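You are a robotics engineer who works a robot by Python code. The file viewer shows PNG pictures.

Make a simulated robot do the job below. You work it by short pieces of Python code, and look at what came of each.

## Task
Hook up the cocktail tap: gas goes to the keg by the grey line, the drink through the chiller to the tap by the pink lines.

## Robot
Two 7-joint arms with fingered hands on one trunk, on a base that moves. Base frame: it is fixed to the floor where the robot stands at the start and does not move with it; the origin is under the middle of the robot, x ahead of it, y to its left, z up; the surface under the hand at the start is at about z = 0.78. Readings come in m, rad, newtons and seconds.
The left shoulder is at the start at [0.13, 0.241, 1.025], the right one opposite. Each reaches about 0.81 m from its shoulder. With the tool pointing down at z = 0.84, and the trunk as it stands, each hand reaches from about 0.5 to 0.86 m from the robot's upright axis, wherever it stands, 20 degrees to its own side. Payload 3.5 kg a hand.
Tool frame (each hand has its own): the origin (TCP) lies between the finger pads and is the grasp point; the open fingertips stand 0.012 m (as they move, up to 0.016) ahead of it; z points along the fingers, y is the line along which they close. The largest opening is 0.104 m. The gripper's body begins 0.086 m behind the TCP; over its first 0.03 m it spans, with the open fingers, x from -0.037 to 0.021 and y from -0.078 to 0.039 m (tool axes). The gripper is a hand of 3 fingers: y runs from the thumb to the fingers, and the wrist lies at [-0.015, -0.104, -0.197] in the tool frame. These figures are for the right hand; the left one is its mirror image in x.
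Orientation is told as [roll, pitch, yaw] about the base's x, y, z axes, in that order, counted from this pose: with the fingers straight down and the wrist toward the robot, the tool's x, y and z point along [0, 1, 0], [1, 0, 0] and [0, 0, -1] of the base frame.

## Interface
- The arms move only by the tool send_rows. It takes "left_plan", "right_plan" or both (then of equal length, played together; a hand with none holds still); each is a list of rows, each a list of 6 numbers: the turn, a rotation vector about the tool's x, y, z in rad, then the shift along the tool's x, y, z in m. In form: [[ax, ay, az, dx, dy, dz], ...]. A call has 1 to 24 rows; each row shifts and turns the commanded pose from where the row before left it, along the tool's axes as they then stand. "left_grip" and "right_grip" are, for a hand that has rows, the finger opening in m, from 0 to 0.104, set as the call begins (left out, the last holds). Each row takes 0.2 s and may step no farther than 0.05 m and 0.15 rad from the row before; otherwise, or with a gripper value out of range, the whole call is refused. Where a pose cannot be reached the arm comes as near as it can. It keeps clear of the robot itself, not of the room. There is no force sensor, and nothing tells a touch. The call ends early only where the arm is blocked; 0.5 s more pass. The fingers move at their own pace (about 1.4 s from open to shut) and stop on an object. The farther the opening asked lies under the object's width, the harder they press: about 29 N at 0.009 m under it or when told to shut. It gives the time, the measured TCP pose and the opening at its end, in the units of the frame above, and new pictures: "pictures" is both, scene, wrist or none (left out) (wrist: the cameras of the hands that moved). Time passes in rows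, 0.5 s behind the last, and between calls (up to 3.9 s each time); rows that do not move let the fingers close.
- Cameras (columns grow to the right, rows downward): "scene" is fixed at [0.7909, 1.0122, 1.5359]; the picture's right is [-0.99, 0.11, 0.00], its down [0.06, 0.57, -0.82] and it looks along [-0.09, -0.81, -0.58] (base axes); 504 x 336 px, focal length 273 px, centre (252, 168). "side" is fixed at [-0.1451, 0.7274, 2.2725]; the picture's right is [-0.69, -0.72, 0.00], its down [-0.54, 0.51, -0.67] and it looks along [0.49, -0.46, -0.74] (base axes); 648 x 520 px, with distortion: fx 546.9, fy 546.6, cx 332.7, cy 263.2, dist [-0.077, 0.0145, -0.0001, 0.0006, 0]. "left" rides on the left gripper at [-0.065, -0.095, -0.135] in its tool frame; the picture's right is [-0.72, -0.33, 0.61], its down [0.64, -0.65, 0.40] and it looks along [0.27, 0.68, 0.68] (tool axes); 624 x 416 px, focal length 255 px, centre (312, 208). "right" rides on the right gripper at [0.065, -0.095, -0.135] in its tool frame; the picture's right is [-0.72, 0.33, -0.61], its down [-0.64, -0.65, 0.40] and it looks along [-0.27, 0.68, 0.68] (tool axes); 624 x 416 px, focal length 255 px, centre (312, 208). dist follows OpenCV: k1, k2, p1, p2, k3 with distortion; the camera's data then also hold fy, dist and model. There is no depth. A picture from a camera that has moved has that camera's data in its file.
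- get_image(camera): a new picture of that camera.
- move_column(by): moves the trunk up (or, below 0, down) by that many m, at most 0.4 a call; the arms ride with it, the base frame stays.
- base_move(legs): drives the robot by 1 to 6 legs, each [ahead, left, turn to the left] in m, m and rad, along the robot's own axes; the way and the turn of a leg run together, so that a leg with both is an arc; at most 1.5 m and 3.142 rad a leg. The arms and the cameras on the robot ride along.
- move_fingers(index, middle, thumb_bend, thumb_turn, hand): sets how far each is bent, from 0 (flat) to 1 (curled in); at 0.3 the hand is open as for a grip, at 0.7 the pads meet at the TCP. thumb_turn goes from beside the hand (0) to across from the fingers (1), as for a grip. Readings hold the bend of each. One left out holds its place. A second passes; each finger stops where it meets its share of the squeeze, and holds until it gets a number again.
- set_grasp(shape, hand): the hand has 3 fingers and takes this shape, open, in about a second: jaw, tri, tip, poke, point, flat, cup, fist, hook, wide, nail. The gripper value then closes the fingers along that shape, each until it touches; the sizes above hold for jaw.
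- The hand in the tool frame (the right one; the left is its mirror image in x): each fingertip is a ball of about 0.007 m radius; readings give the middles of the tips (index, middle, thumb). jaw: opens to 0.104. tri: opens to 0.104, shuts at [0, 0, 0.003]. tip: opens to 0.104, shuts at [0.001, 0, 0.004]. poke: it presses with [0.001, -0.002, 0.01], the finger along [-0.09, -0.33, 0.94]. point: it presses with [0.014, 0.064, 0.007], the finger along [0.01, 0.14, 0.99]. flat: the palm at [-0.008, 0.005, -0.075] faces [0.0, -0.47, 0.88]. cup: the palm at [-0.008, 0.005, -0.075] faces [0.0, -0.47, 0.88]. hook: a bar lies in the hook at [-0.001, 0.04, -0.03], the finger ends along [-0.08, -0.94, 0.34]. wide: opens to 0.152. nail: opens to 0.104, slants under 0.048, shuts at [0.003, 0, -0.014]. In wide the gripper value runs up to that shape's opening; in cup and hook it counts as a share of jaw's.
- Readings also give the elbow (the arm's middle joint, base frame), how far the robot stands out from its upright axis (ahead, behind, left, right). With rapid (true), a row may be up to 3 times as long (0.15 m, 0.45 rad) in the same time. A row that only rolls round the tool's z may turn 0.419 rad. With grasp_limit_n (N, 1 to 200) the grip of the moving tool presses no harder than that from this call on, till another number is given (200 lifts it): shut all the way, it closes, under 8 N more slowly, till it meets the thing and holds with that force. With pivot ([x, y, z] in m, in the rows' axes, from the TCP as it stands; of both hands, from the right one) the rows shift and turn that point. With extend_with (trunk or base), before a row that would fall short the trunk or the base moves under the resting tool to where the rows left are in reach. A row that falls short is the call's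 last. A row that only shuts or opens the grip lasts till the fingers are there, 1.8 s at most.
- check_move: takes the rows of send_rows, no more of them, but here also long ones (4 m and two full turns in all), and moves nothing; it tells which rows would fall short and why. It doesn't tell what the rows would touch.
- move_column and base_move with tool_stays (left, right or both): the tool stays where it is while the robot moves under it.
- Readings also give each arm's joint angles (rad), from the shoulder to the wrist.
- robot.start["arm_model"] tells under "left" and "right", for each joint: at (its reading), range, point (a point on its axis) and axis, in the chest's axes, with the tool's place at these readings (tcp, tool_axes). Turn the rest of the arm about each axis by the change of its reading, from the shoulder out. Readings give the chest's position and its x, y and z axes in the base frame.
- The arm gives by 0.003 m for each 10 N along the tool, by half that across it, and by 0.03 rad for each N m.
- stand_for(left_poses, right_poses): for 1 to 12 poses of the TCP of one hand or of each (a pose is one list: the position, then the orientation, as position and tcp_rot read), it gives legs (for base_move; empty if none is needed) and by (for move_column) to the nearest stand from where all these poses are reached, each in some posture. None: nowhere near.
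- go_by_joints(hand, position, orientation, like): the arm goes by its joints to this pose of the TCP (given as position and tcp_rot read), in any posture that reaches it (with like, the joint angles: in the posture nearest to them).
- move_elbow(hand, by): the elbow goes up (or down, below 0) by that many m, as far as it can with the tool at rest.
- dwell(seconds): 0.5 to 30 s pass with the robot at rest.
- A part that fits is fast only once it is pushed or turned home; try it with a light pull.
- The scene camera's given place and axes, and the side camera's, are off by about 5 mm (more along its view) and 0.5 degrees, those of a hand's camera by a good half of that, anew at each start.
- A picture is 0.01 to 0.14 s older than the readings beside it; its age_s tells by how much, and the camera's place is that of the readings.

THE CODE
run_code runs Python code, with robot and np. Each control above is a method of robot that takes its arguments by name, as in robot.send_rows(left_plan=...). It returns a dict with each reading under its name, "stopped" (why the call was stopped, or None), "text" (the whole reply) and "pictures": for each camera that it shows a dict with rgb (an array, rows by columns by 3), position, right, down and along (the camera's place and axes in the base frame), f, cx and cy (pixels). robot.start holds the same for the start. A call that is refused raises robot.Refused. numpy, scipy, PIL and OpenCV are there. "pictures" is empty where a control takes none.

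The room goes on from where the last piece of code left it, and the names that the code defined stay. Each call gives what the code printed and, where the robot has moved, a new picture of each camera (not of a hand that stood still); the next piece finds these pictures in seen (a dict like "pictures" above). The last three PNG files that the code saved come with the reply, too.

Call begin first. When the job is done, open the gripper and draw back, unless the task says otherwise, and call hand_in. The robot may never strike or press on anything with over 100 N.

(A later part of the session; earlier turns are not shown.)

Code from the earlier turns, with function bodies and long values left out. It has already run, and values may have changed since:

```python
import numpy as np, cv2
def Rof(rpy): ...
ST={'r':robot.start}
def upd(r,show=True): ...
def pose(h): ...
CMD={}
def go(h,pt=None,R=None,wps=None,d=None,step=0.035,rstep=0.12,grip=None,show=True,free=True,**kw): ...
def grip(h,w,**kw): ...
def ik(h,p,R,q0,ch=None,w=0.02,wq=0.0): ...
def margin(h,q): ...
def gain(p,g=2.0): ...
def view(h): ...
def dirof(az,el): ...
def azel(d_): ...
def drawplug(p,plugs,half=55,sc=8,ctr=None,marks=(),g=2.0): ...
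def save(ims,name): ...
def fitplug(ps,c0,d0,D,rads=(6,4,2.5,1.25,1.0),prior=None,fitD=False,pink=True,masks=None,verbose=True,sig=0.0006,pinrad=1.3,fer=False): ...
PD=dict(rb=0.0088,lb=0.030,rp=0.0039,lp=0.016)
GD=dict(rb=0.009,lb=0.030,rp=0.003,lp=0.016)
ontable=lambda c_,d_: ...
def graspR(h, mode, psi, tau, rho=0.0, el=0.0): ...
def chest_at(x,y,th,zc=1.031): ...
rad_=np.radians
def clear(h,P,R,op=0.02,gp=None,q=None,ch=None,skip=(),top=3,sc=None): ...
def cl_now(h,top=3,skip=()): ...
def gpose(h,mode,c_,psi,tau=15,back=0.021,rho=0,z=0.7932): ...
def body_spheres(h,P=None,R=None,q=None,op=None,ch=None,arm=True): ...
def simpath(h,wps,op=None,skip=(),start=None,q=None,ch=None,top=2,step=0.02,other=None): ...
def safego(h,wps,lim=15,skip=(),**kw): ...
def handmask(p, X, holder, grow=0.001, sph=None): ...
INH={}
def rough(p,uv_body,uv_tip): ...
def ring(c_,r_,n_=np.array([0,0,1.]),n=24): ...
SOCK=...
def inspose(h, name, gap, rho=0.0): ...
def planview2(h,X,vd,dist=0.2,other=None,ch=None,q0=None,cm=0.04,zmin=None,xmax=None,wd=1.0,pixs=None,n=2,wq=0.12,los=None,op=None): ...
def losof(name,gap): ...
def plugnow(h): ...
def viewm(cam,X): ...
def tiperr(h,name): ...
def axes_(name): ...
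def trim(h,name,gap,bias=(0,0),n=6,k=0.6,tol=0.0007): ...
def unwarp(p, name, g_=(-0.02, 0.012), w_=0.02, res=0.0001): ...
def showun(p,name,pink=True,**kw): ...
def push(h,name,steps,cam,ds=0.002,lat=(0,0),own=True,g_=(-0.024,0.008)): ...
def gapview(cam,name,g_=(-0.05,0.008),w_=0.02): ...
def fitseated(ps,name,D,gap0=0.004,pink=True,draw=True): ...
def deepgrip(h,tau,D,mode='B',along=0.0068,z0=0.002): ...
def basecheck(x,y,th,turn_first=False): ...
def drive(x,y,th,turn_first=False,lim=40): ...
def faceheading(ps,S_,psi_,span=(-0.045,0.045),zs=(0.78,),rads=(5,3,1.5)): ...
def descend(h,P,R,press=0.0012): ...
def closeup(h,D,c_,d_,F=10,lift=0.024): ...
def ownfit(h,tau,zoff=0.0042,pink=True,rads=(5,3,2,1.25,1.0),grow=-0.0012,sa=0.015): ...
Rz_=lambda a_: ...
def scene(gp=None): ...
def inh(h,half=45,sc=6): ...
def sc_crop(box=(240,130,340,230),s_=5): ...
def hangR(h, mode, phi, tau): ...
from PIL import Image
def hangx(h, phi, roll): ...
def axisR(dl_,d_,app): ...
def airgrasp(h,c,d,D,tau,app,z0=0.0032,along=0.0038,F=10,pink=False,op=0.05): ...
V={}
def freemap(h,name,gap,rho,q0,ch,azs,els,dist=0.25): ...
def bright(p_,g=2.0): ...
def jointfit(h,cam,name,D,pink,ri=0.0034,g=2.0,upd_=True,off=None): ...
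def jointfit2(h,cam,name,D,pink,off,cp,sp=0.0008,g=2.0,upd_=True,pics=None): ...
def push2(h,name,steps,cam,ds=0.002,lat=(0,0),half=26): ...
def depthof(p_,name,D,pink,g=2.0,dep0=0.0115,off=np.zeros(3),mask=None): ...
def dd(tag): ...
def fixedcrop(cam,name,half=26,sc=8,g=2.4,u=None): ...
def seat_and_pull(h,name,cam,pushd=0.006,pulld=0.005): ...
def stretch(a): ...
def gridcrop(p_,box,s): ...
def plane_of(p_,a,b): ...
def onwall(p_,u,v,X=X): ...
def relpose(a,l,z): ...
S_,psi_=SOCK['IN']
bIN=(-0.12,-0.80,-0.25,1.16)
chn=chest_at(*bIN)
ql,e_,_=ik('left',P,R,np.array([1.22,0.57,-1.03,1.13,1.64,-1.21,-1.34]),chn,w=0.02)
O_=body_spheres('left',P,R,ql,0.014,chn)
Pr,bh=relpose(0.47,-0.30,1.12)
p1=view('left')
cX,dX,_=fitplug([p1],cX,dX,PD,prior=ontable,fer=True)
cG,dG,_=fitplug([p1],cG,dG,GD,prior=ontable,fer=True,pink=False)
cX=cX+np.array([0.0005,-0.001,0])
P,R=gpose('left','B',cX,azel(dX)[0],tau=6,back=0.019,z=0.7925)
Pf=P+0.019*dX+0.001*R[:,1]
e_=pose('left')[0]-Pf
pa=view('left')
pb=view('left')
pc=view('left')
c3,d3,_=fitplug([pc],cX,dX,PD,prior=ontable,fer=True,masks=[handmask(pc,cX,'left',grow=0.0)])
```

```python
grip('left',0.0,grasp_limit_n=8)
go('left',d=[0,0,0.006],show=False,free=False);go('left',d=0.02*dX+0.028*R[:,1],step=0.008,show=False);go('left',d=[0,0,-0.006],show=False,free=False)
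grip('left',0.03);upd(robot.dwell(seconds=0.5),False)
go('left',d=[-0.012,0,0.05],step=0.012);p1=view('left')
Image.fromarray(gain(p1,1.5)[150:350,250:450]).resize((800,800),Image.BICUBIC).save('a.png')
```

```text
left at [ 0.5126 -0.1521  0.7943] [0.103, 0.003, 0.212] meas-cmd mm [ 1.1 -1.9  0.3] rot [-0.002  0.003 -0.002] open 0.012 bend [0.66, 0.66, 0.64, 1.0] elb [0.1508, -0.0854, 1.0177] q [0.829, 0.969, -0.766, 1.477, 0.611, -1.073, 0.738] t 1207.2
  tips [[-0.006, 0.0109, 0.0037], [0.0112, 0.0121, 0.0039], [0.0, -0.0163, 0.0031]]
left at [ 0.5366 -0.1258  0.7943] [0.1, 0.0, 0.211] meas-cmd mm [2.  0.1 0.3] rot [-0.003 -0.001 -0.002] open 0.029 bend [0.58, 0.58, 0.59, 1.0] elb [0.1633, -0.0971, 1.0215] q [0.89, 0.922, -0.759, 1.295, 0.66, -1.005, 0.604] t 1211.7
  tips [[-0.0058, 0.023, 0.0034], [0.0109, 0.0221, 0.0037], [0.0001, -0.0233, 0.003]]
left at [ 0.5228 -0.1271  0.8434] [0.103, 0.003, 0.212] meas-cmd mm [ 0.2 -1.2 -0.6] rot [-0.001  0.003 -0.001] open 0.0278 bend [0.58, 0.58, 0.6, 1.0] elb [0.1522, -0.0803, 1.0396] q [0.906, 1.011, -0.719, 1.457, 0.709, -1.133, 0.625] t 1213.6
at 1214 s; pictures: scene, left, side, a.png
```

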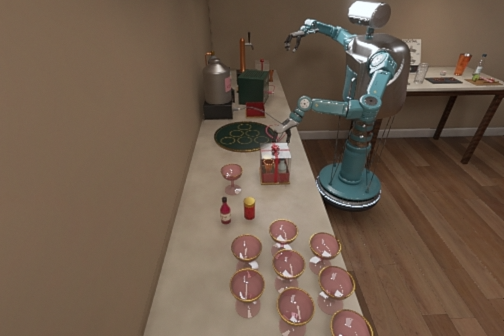

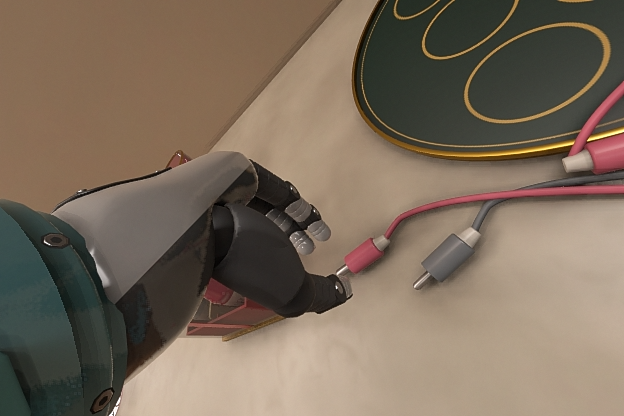

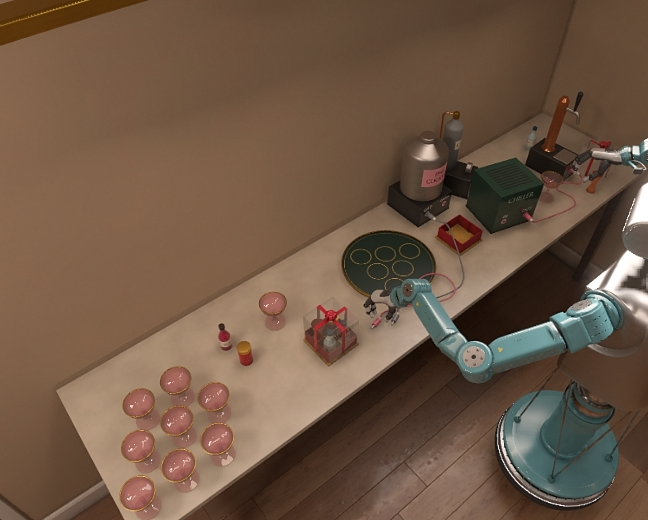

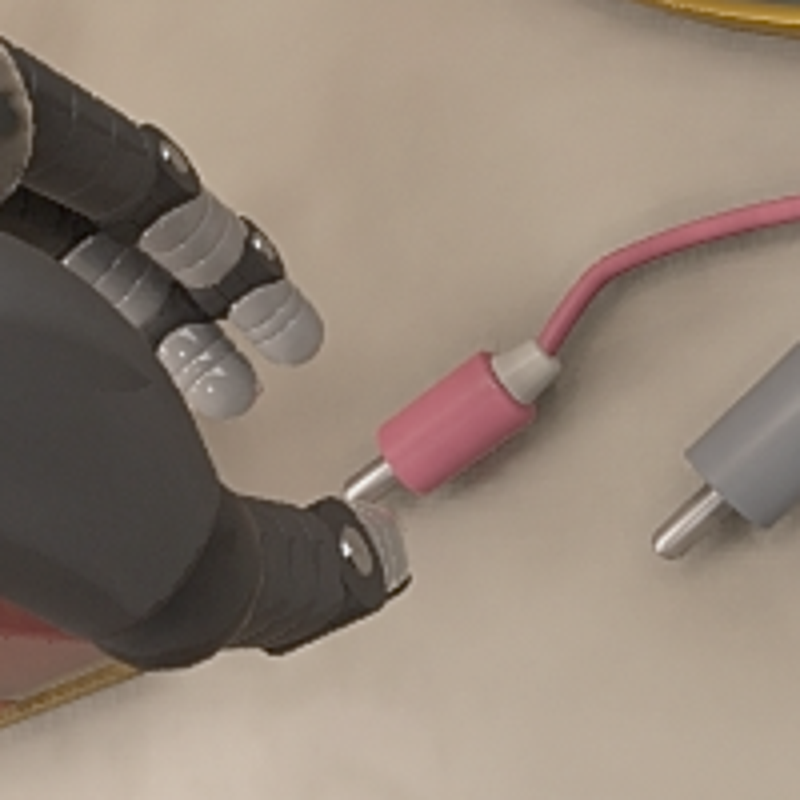

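```python
cX,dX=rough(p1,(364,255.5),(337,273));cX,dX,_=fitplug([p1],cX,dX,PD,prior=ontable,fer=True)
P,R=gpose('left','B',cX,azel(dX)[0],tau=6,back=0.0192,z=0.7925);P=P+0.0005*R[:,1]
simpath('left',[(P+[0,0,0.02],R),(P,R)])
descend('left',P,R)
pc=view('left');c3,d3,_=fitplug([pc],cX,dX,PD,prior=ontable,fer=True,masks=[handmask(pc,cX,'left',grow=0.0)])
closeup('left',PD,c3,d3,F=8,lift=0.03)
ci=INH['left'][0];zo=ci@np.array([-np.sin(rad_(6)),0,np.cos(rad_(6))])
save(ownfit('left',6,zoff=zo,pink=True),'a.png')
```

```text
plug c [ 0.5358 -0.1291  0.7888] az/el deg [97.9  0.3] n [(54, 15)] med px 0.18  
 seg 0 ikerr 0.0000 margin 0.93 q [ 0.91  0.94 -0.75  1.34  0.71 -1.03  0.53] [(20.9, 'table', 'index'), (71.7, 'gift', 'middle'), (73.0, 'tray', 'index')] other 371
 seg 1 ikerr 0.0000 margin 1.01 q [ 0.89  0.92 -0.76  1.3   0.69 -0.98  0.53] [(0.9, 'table', 'index'), (66.6, 'tray', 'index')] other 371
  at [ 0.6 -0.5  0.7] cmd z 0.7930
  at [0.4 0.  0.4] cmd z 0.7915
  at [0.8 0.  0.2] cmd z 0.7900
plug c [ 0.5364 -0.1296  0.7892] az/el deg [97.6 -0. ] n [(41, 0)] med px 0.14  
expected [ 2.8 -1.   4.3] [0.994 0.008 0.107]
left at [ 0.539  -0.1332  0.7928] [0.103, -0.01, 0.139] meas-cmd mm [ 3.8 -0.6  2.8] rot [-0.    -0.01   0.001] open 0.0107 bend [0.62, 0.64, 0.66, 1.0] elb [0.163, -0.0963, 1.0243] q [0.901, 0.93, -0.784, 1.302, 0.695, -0.967, 0.546] t 1219.5
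  tips [[-0.0055, 0.0165, 0.0053], [0.0116, 0.0158, 0.0049], [-0.001, -0.0148, 0.0036]]
left at [ 0.5343 -0.1331  0.8206] [0.109, -0.003, 0.141] meas-cmd mm [-0.9 -0.5  0.6] rot [ 0.005 -0.002  0.003] open 0.0125 bend [0.65, 0.64, 0.65, 1.0] elb [0.1602, -0.0911, 1.034] q [0.923, 0.967, -0.764, 1.368, 0.724, -1.04, 0.541] t 1221.2
0.0125 [[-0.0051, 0.014, 0.0039], [0.0102, 0.0149, 0.0039], [-0.0002, -0.0139, 0.0029]]
plug c [ 0.0049 -0.0005  0.0044] az/el deg [-1.8  6.1] n [(23, 0)] med px 0.09  
in hand c [ 4.9 -0.5  4.4] d [ 0.994 -0.031  0.106] tip [35.7 -1.5  7.7]
at 1221 s; pictures: scene, left, side, p.png, a.png
```

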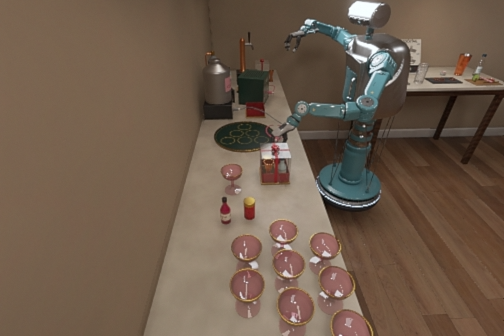

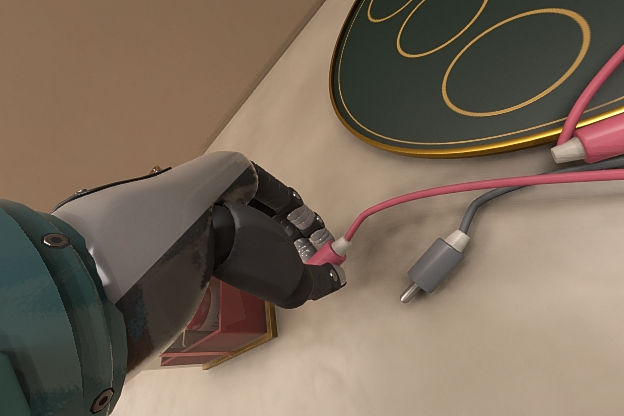

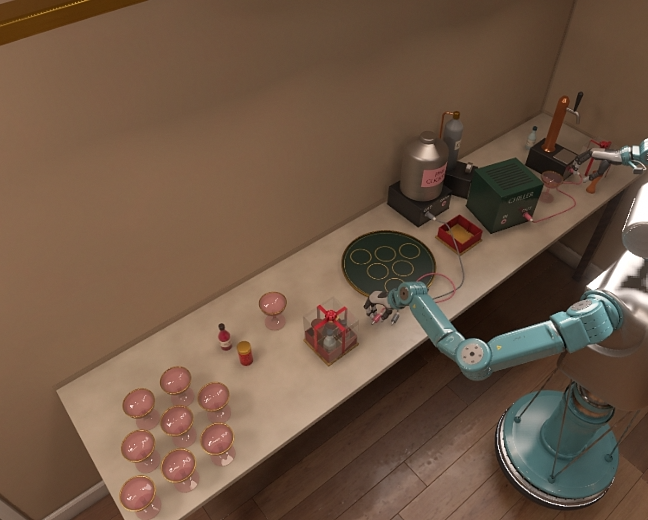

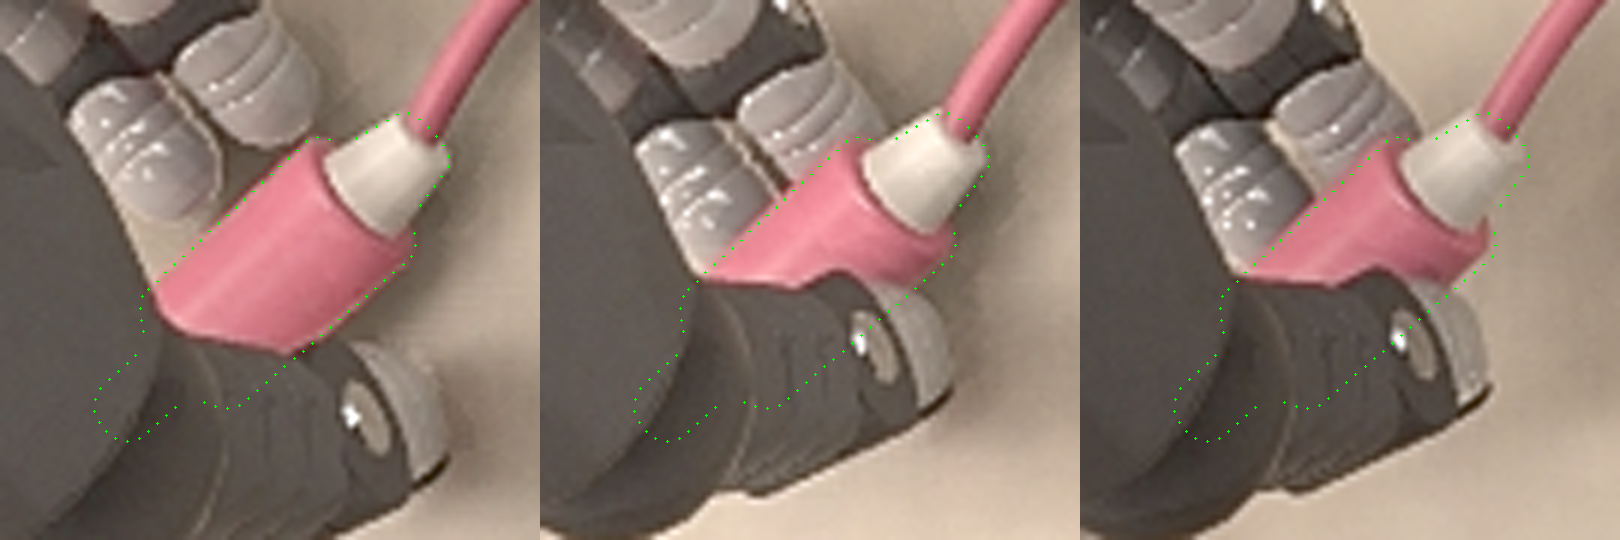

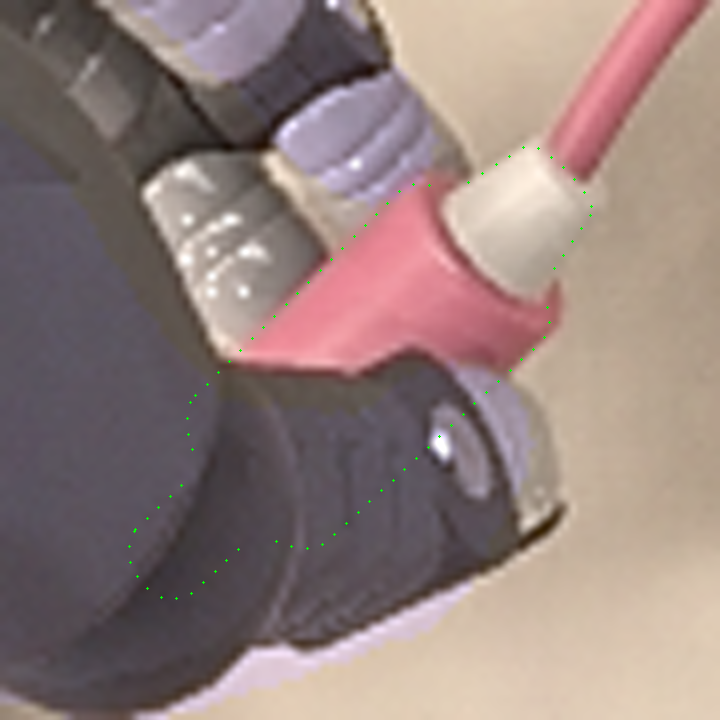

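```python
INH['left']=(np.array([0.0036,-0.0005,0.0040]),np.array([0.994,-0.02,0.106]),PD)
ok=safego('left',[(np.array([0.52,-0.17,0.93]),CMD['left'][1]),(np.array([0.44,-0.36,1.03]),graspR('left','B',rad_(10),rad_(6),rad_(10)))],lim=15,step=0.045,rstep=0.145)
drive(*bIN[:3])
Pv,Rv,qv=V['INr',-32][0]
ok=safego('right',[(Pv+[-0.03,0,0.10],Rv),(Pv+[0,0,0.005],Rv)],lim=25,step=0.045,rstep=0.145)
P,Ri=inspose('left','IN',0.018,18)
ok=safego('left',[(P+[-0.02,0.01,0.10],Ri),(P,Ri)],lim=12,step=0.03)
save(jointfit('left','right','IN',PD,True,ri=0.0045,g=1.6),'a.png')
```

```text
seg 0 ikerr 0.0000 margin 0.65 q [ 1.08  1.02 -0.73  1.62  0.79 -1.36  0.61] [(46.9, 'table', 'index'), (82.8, 'gift', 'middle')] other 371
 seg 1 ikerr 0.0000 margin 0.61 q [ 1.21  0.91 -0.62  1.68  1.74 -1.4  -0.7 ] [(134.0, 'gift', 'middle'), (142.5, 'tray', 'index'), (157.7, 'table', 'index')] other 371
left at [ 0.4412 -0.3593  1.0307] [0.108, -0.178, -1.4] meas-cmd mm [1.2 0.7 0.7] rot [-0.003 -0.004 -0.003] open 0.0117 bend [0.64, 0.66, 0.66, 1.0] elb [0.1978, -0.1043, 1.0712] q [1.192, 0.901, -0.599, 1.677, 1.726, -1.41, -0.707] t 1224.4
base path [(94, 'chiller'), (197, 'redbox'), (201, 'tower')]
t 1227.3 stopped None base [-0.1184, -0.8044, -0.251] trunk [-0.254, 0.5]
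  left [0.4536, -0.7121, 1.0311] [0.105, -0.178, -1.556] open 0.0105 elb [0.2531, -0.4204, 1.0726] q [1.194, 0.901, -0.599, 1.676, 1.726, -1.41, -0.705]
  right [0.2561, -1.2206, 1.1203] [0.298, -0.399, 0.042] open 0.028 elb [-0.1712, -1.356, 1.1747] q [1.461, 1.63, -0.96, 2.164, 1.777, -0.752, 0.309]
 seg 0 ikerr 0.0001 margin 0.36 q [ 1.28  0.73 -1.1   1.58  1.55 -0.39  0.52] [(82.8, 'chiller', 'thumb'), (138.8, 'glass1', 'thumb'), (161.5, 'tower', 'palm')] other 272
 seg 1 ikerr 0.0002 margin 0.93 q [ 1.07  0.53 -0.94  1.29  1.81 -0.41 -0.04] [(40.9, 'chiller', 'index'), (48.6, 'glass1', 'thumb')] other 275
right at [ 0.5084 -1.0356  0.9356] [0.912, -0.4, -0.09] meas-cmd mm [ 4.6  0.1 -0.6] rot [ 0.001 -0.002  0.003] open 0.028 bend [0.6, 0.6, 0.59, 1.0] elb [0.0805, -1.2394, 0.998] q [1.065, 0.51, -0.918, 1.248, 1.838, -0.431, -0.089] t 1229.9
 seg 0 ikerr 0.0000 margin 0.58 q [ 1.08  0.67 -0.67  1.42  1.83 -1.43 -1.2 ] [(58.8, 'chiller', 'middle'), (132.8, 'redbox', 'thumb')] other 213
 seg 1 ikerr 0.0000 margin 0.59 q [ 1.01  0.54 -0.72  1.13  1.78 -1.36 -1.48] [(31.0, 'chiller', 'palm'), (39.2, 'table', 'thumb'), (119.5, 'redbox', 'thumb')] other 199
left at [ 0.4583 -0.7935  0.8336] [0.112, -0.31, -1.937] meas-cmd mm [-0.3  0.7  0.2] rot [ 0.002 -0.     0.002] open 0.0114 bend [0.64, 0.65, 0.66, 1.0] elb [0.2584, -0.5155, 0.9904] q [0.997, 0.527, -0.681, 1.124, 1.751, -1.384, -1.482] t 1232.2
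ring seen off by mm [ 0.9 -0.   0.1]
plug c [ 0.4621 -0.7956  0.8296] az/el deg [-20.1   1.4] n [(23, 0), (11, 22)] med px 0.14  [[-0.1, -0.2, -0.3], [0.1, 0.2, 0.3]]
in hand c [ 3.  -0.2  5. ] d [ 0.996 -0.007  0.085] tip [33.9 -0.4  7.6]
tip by other cam mm [-18.2   0.8   0.9]
at 1232 s; pictures: scene, right, left, side, a.png
```

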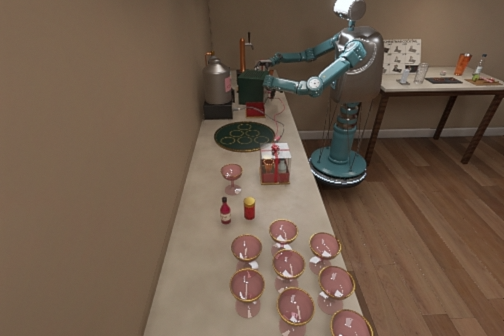

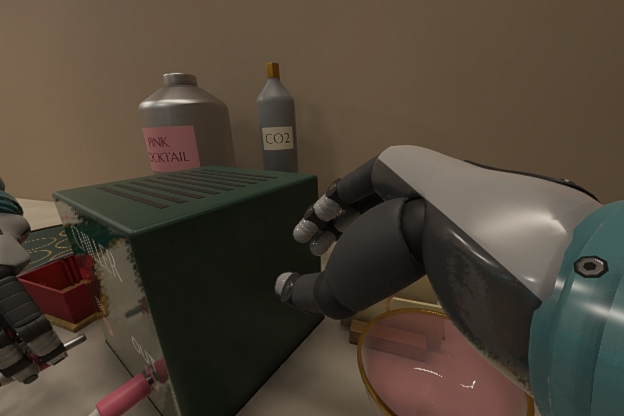

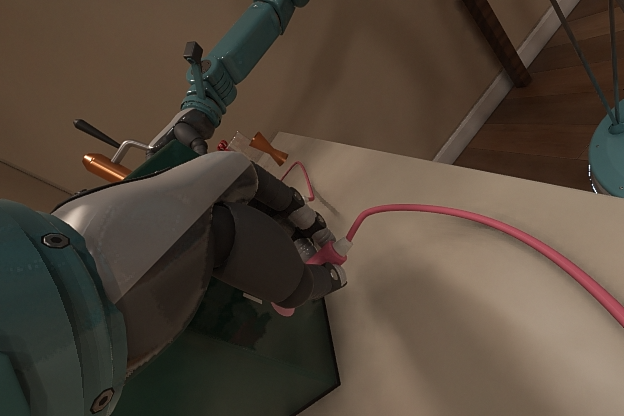

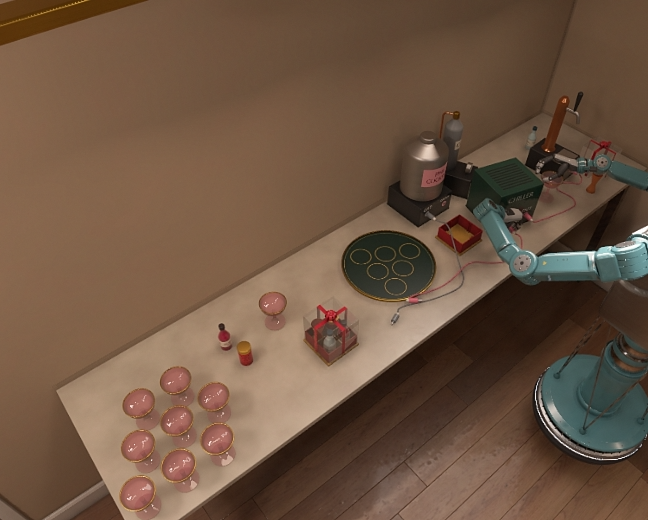

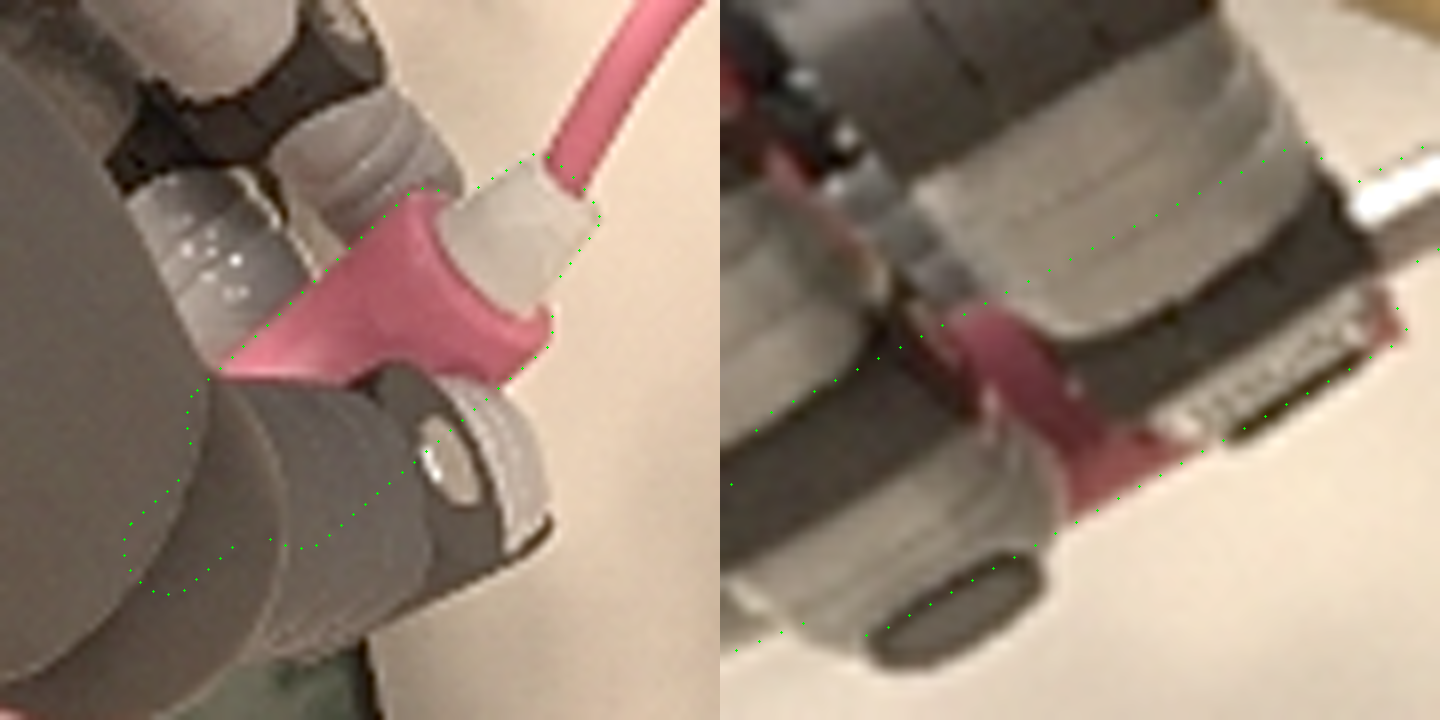

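```python
P,Ri=inspose('left','IN',0.005,20)
go('left',P+(CMD['left'][0]-pose('left')[0]),Ri,step=0.007,show=False,free=False)
trim('left','IN',0.004,n=4)
ims=jointfit('left','right','IN',PD,True,ri=0.0045,g=1.6,off=jointfit.off);print(tiperr('left','IN'));cl_now('left')
pv_=view('right');save(showun(pv_,'IN'),'a.png');save([ims[0],drawplug(jointfit.pl,[(*plugnow('left'),PD)],half=36,sc=10,ctr=SOCK['IN'][0]-0.008*dirof(psi_,0),marks=[ring(SOCK['IN'][0],0.012,dirof(psi_,0)),SOCK['IN'][0]-np.linspace(0,0.03,16)[:,None]*dirof(psi_,0)],g=2.4)],'b.png')
```

```text
err mm [ 0.3 -0.7 -0.4] ang [-0.1 -0. ]
  err mm [-1.5  0.9  0. ] ang [ 0. -0.]
plug c [ 0.4755 -0.8002  0.8299] az/el deg [-20.1   0.2] n [(22, 0), (12, 21)] med px 0.17  [[0.7, -0.1, -0.1], [-0.7, 0.1, 0.1]]
in hand c [ 4.2 -0.4  4.7] d [ 0.997 -0.003  0.083] tip [35.1 -0.5  7.2]
tip by other cam mm [-4.8  0.6  0.3]
(array([-0.0043,  0.0011,  0.0004]), array([-0.1672,  0.1477]))
   clear [(16.6, 'chiller', 'palm'), (39.7, 'table', 'thumb'), (57.9, 'redbox', 'thumb')]
right in picture = 0.53 left + 0.85 up
at 1234 s; pictures: scene, left, side, a.png, b.png
```

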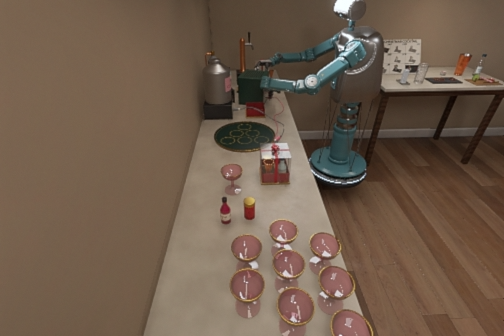

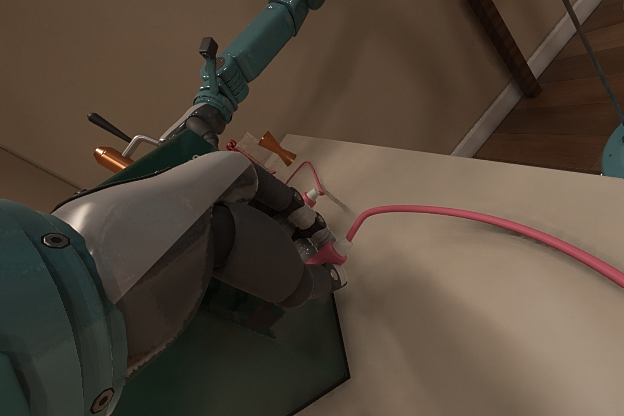

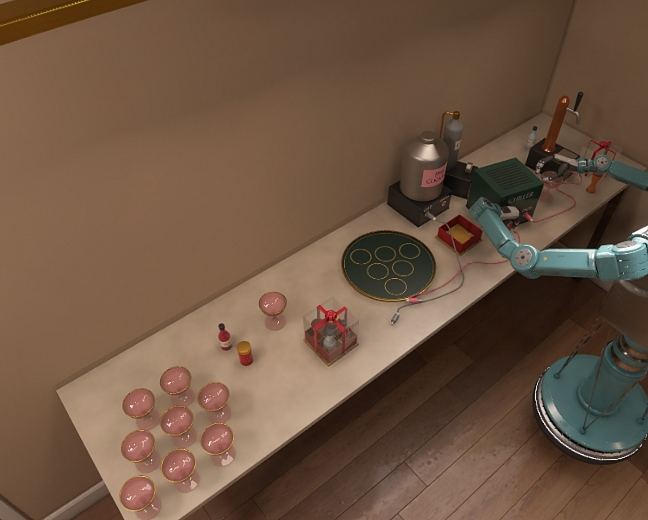

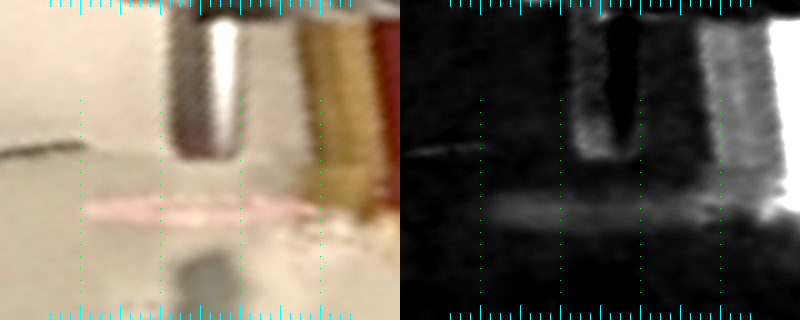

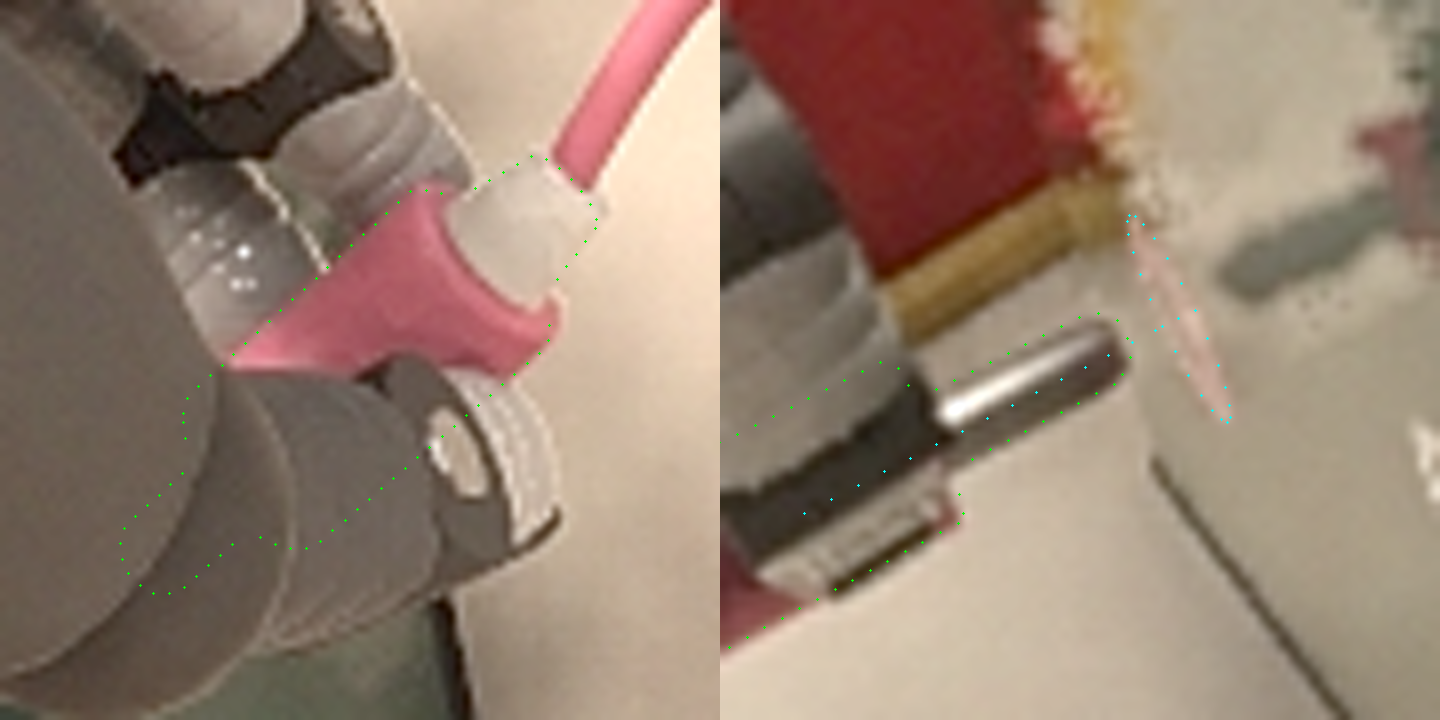

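```python
go('left',d=np.array([0.002,-0.0005,-0.0001])@axes_('IN'),show=False,free=False)
push('left','IN',5,'right')
```

```text
tip mm [ 0.4 -0.6  0.3] ang [-0.2  0.1] cmd-meas [0.  0.4 0. ] open 0.0114 [-6.7 11.4 -0.8]
tip mm [ 2.9  1.7 -0.9] ang [-0.2  0.1] cmd-meas [-0.5 -2.   1.2] open 0.0114 [-6.7 11.4 -0.8]
tip mm [ 3.8  1.  -0.9] ang [-0.2  0.3] cmd-meas [ 0.6 -1.3  1.3] open 0.0113 [-6.7 11.4  0.1]
tip mm [ 5.7 -0.7 -1. ] ang [-0.3  0.1] cmd-meas [0.7 0.4 1.3] open 0.0104 [-6.7  9.7 -1.2]
tip mm [ 7.3 -0.7 -0.2] ang [-0.2  0.1] cmd-meas [1.1 0.5 0.5] open 0.0104 [-6.7  9.7 -0.9]
at 1237 s; pictures: scene, left, side, p.png
```

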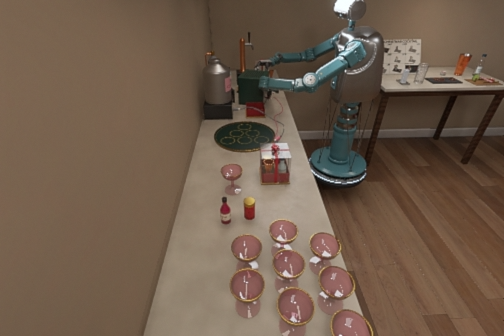

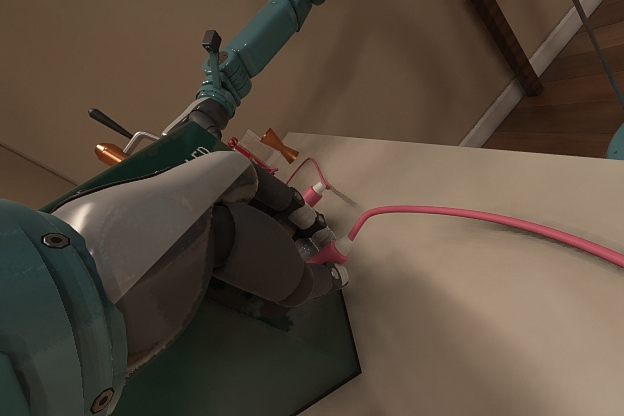

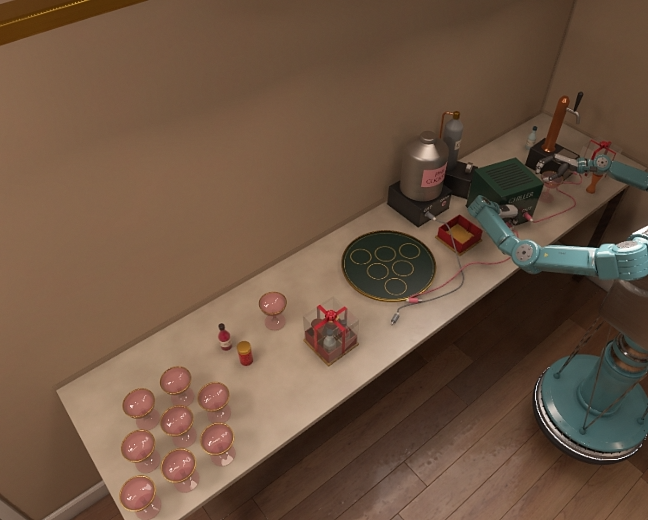

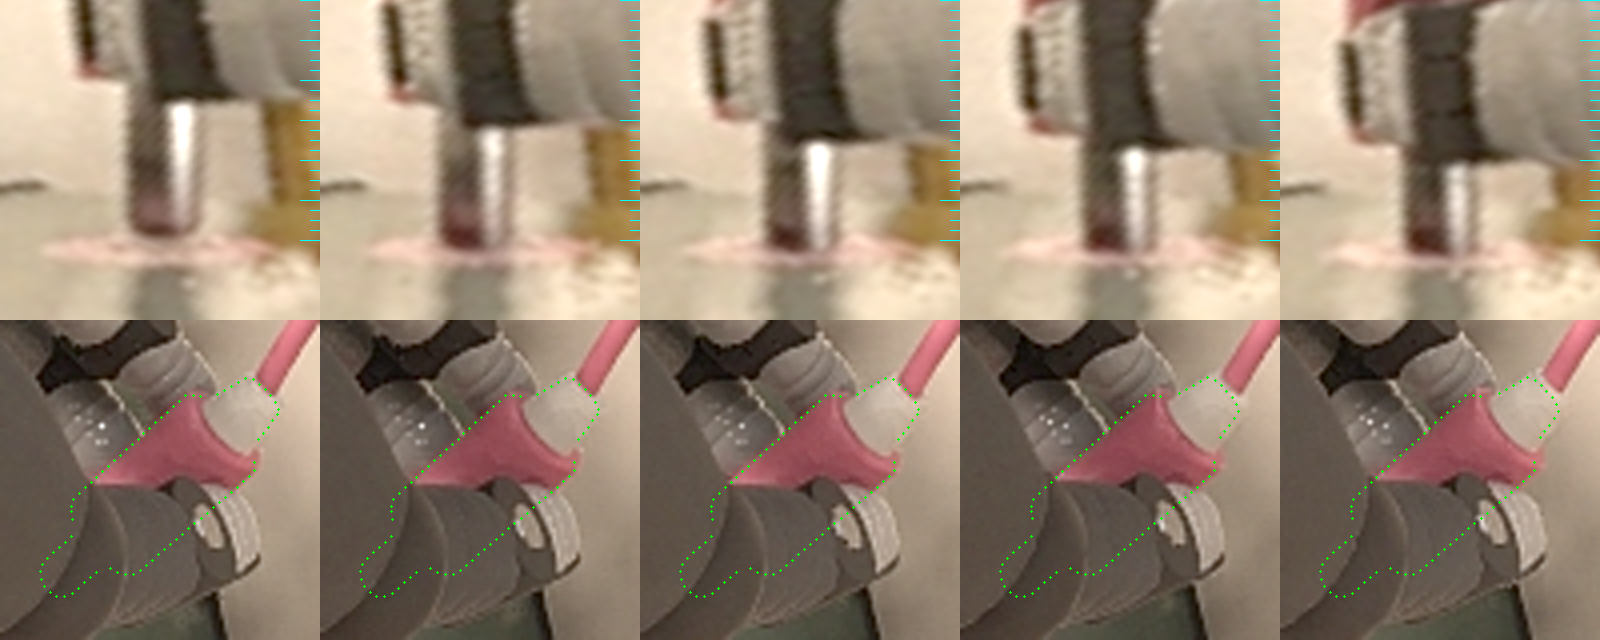

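```python
upd(robot.send_rows(left_plan=[[0]*6,[0]*6],grasp_limit_n=18),False)
push('left','IN',2,'right');cl_now('left')
```

```text
tip mm [ 9.3 -1.3 -0.2] ang [-0.3  0.1] cmd-meas [1.1 1.  0.5] open 0.0115 [-5.2 10.3 -2.2]
tip mm [11.3 -0.2 -1.3] ang [-0.4  0.1] cmd-meas [ 1.1 -0.2  1.6] open 0.0115 [-5.2 10.3 -2.2]
   clear [(0.6, 'chiller', 'palm'), (38.0, 'table', 'thumb'), (52.9, 'redbox', 'thumb')]
at 1238 s; pictures: scene, left, side, p.png
```

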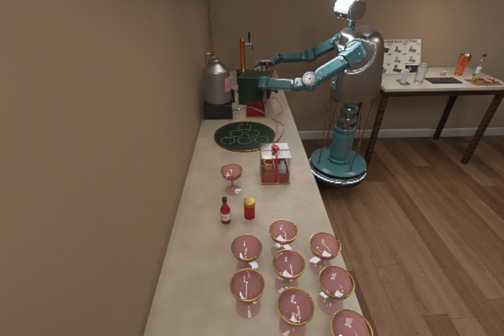

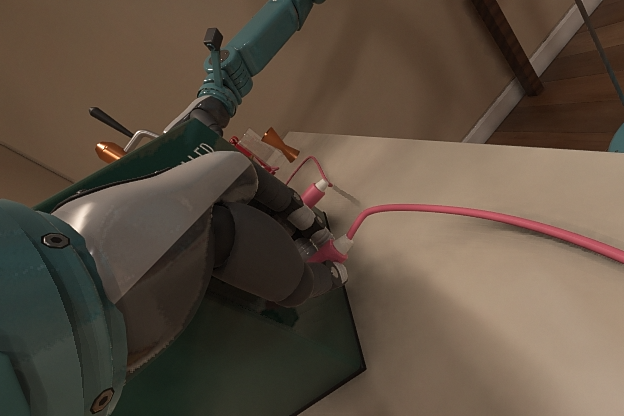

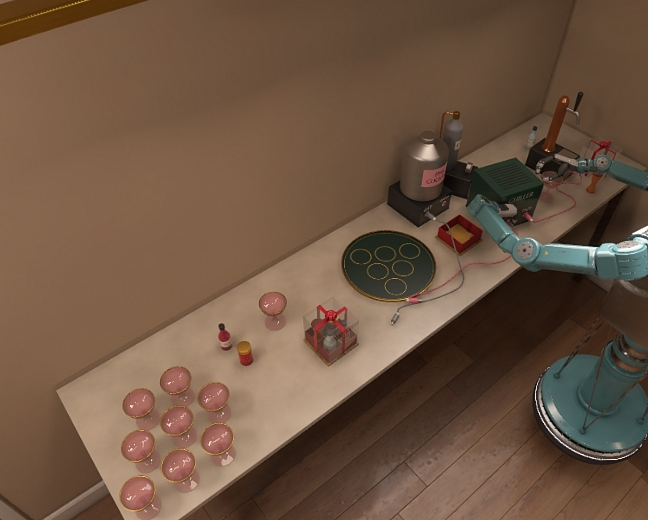

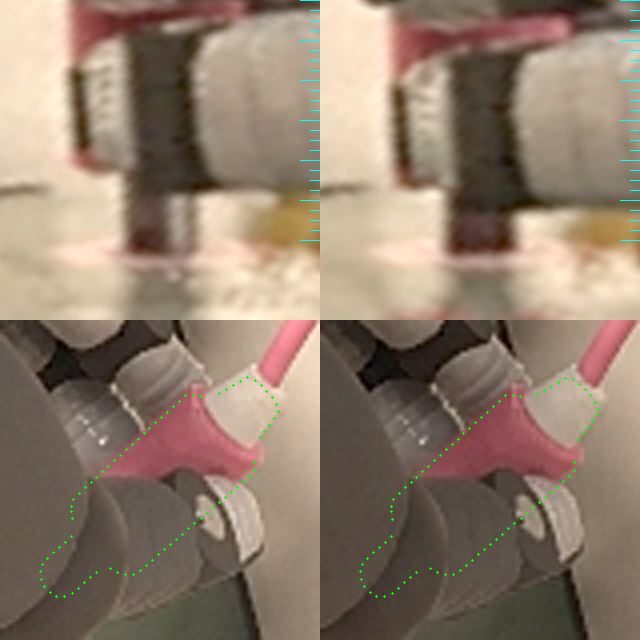

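```python
def seat2(h,name,cam,pushd=0.007,pulld=0.005):
    S_,psi_=SOCK[name];e_=dirof(psi_,0);A_=axes_(name);gv=lambda:gapview(cam,name,g_=(-0.05,0.006),w_=0.016);ims=[gv()]
    def st(tag):
        print(tag,'hand',np.round(tiperr(h,name)[0]*1000,1),'cmd-meas',np.round(A_@(CMD[h][0]-pose(h)[0])*1000,1),ST['r'][h+'_opening'],np.round(np.array(ST['r'][h+'_fingertips'])[:,0]*1000,1));ims.append(gv())
    go(h,d=pushd*e_,step=0.002,show=False,free=False);st('push')
    go(h,d=-(pushd+pulld-0.0015)*e_,step=0.002,show=False,free=False);st('pull')
    go(h,d=(pulld+0.003)*e_,step=0.002,show=False,free=False);go(h,d=-0.003*e_,show=False,free=False);grip(h,0.028);st('open')
    save(ims,'a.png')
go('left',d=-0.001*dirof(psi_,0),show=False,free=False);grip('left',0.028)
deepgrip('left',15,PD,'B',along=0.0065,z0=0.002)
P,R=inspose('left','IN',-0.0097,10)
ok=safego('left',[(P,R)],lim=-2,step=0.005,rstep=0.06,show=False);trim('left','IN',-0.0097,n=3)
grip('left',0.0,grasp_limit_n=20);cl_now('left')
seat2('left','IN','right')
```

```text
left at [ 0.4868 -0.8035  0.8343] [0.088, -0.345, -1.927] meas-cmd mm [1.  0.2 0.1] rot [ 0.003 -0.002 -0.001] open 0.0297 bend [0.59, 0.59, 0.58, 1.0] elb [0.2789, -0.5551, 1.0083] q [1.115, 0.41, -0.682, 0.819, 1.759, -1.45, -1.607] t 1240.1
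  tips [[-0.0053, 0.0209, 0.0038], [0.0111, 0.0205, 0.0034], [0.0006, -0.0219, 0.0026]]
 seg 0 ikerr 0.0001 margin 0.63 q [ 0.99  0.54 -0.72  1.25  1.59 -1.24 -1.43] [(8.0, 'chiller', 'palm'), (36.8, 'table', 'thumb')] other 183
  err mm [ 0.2  0.6 -0.2] ang [0.3 0.2]
  err mm [ 0.5 -0.3  0.7] ang [0.3 0.1]
left at [ 0.4821 -0.8035  0.832 ] [0.264, -0.172, -1.913] meas-cmd mm [ 0.6 -0.4  0.3] rot [ 0.001 -0.001  0.004] open 0.0147 bend [0.65, 0.65, 0.66, 1.0] elb [0.2593, -0.5107, 0.9942] q [1.011, 0.56, -0.763, 1.25, 1.618, -1.211, -1.422] t 1243.3
  tips [[-0.0061, 0.0136, 0.0046], [0.0111, 0.015, 0.0023], [0.0006, -0.0123, 0.0025]]
   clear [(11.2, 'chiller', 'middle'), (39.2, 'table', 'thumb'), (65.1, 'redbox', 'thumb')]
push hand [12.1 -1.  -0.8] cmd-meas [4.5 0.9 0.5] 0.0143 [-6.1 10.4 -1.5]
pull hand [ 7.4  1.1 -0.1] cmd-meas [-1.2 -1.1  0.1] 0.0139 [-6.1 10.1  0.2]
left at [ 0.4836 -0.8044  0.8313] [0.261, -0.174, -1.913] meas-cmd mm [ 0.6 -0.7 -0.4] rot [0.    0.002 0.003] open 0.0281 bend [0.59, 0.6, 0.59, 1.0] elb [0.2598, -0.5109, 0.9947] q [1.012, 0.555, -0.759, 1.248, 1.613, -1.213, -1.421] t 1249.0
  tips [[-0.0064, 0.0212, 0.0038], [0.0117, 0.0208, 0.0027], [0.0001, -0.0224, 0.0038]]
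open hand [12.  -0.5 -0.4] cmd-meas [-0.9  0.5  0.4] 0.0281 [-6.4 11.7  0.1]
at 1249 s; pictures: scene, left, side, a.png
```

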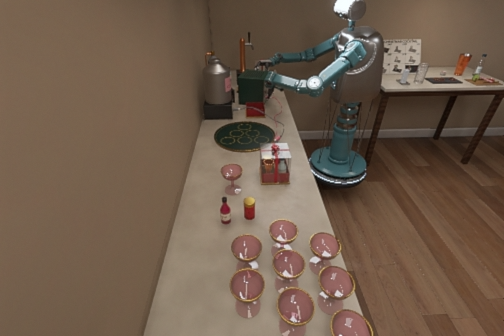

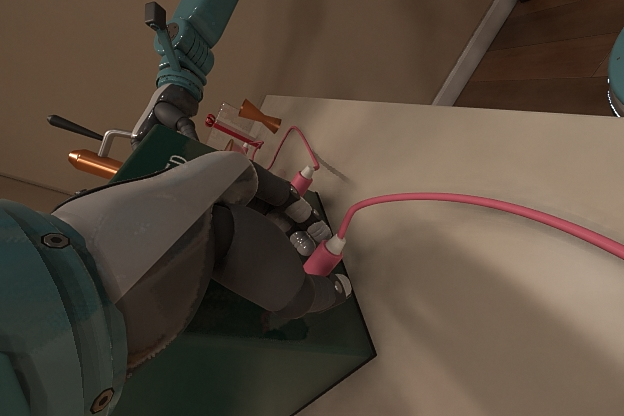

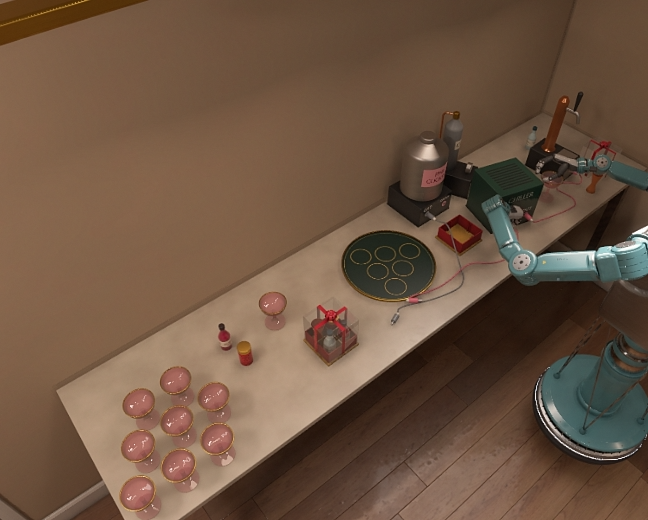

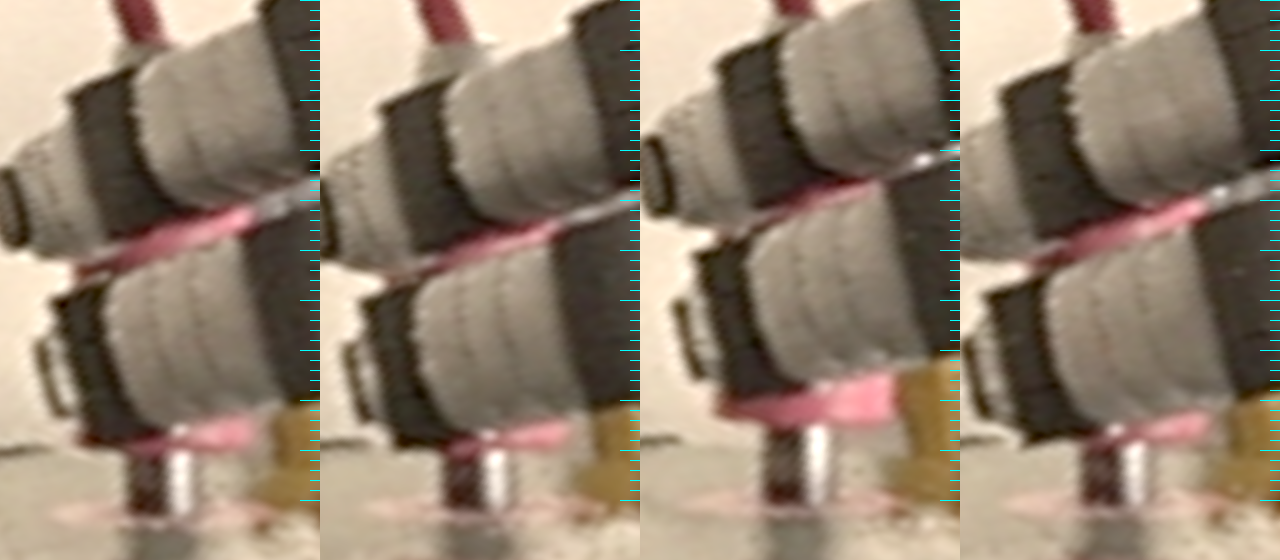

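```python
P,R=inspose('left','IN',-0.0090,10);trim('left','IN',-0.0090,n=3)
grip('left',0.0,grasp_limit_n=24)
push('left','IN',5,'right',ds=0.002,g_=(-0.02,0.006));cl_now('left')
```

```text
err mm [ 3.  -0.5 -0.4] ang [ 0.3 -0. ]
  err mm [ 2.2 -1.1 -0.7] ang [ 0.3 -0. ]
  err mm [-0.9  1.1  0.1] ang [ 0.3 -0. ]
left at [ 0.4808 -0.8016  0.8319] [0.261, -0.174, -1.913] meas-cmd mm [ 0.5  0.1 -0.5] rot [0.    0.002 0.003] open 0.0109 bend [0.66, 0.66, 0.65, 1.0] elb [0.2566, -0.5049, 0.9922] q [1.0, 0.569, -0.756, 1.271, 1.614, -1.211, -1.414] t 1251.4
  tips [[-0.0087, 0.011, 0.0041], [0.0109, 0.0129, 0.0033], [-0.0004, -0.014, 0.004]]
tip mm [ 9.8  1.  -0. ] ang [ 0.2 -0. ] cmd-meas [ 0.2 -0.1  0.7] open 0.0103 [-13.6  10.9  -0.3]
tip mm [ 4.8 -1.4 -0.4] ang [-0.3 -0.4] cmd-meas [7.2 1.9 0.8] open 0.0089 [-4.2 12.1  1.9]
tip mm [ 5.  -1.6 -0.6] ang [-0.4 -0.6] cmd-meas [9.  2.1 0.9] open 0.0089 [-5.1 12.1  1.9]
tip mm [ 5.3 -1.9 -1. ] ang [-0.6 -0.9] cmd-meas [10.6  2.3  1.1] open 0.0089 [-5.1 12.1  1.1]
tip mm [ 5.8 -1.7 -2.9] ang [-0.7 -1. ] cmd-meas [12.2  2.   2.9] open 0.0089 [-5.  12.1  1.1]
   clear [(15.8, 'chiller', 'middle'), (37.1, 'table', 'thumb'), (67.1, 'redbox', 'thumb')]
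at 1254 s; pictures: scene, left, side, p.png
```

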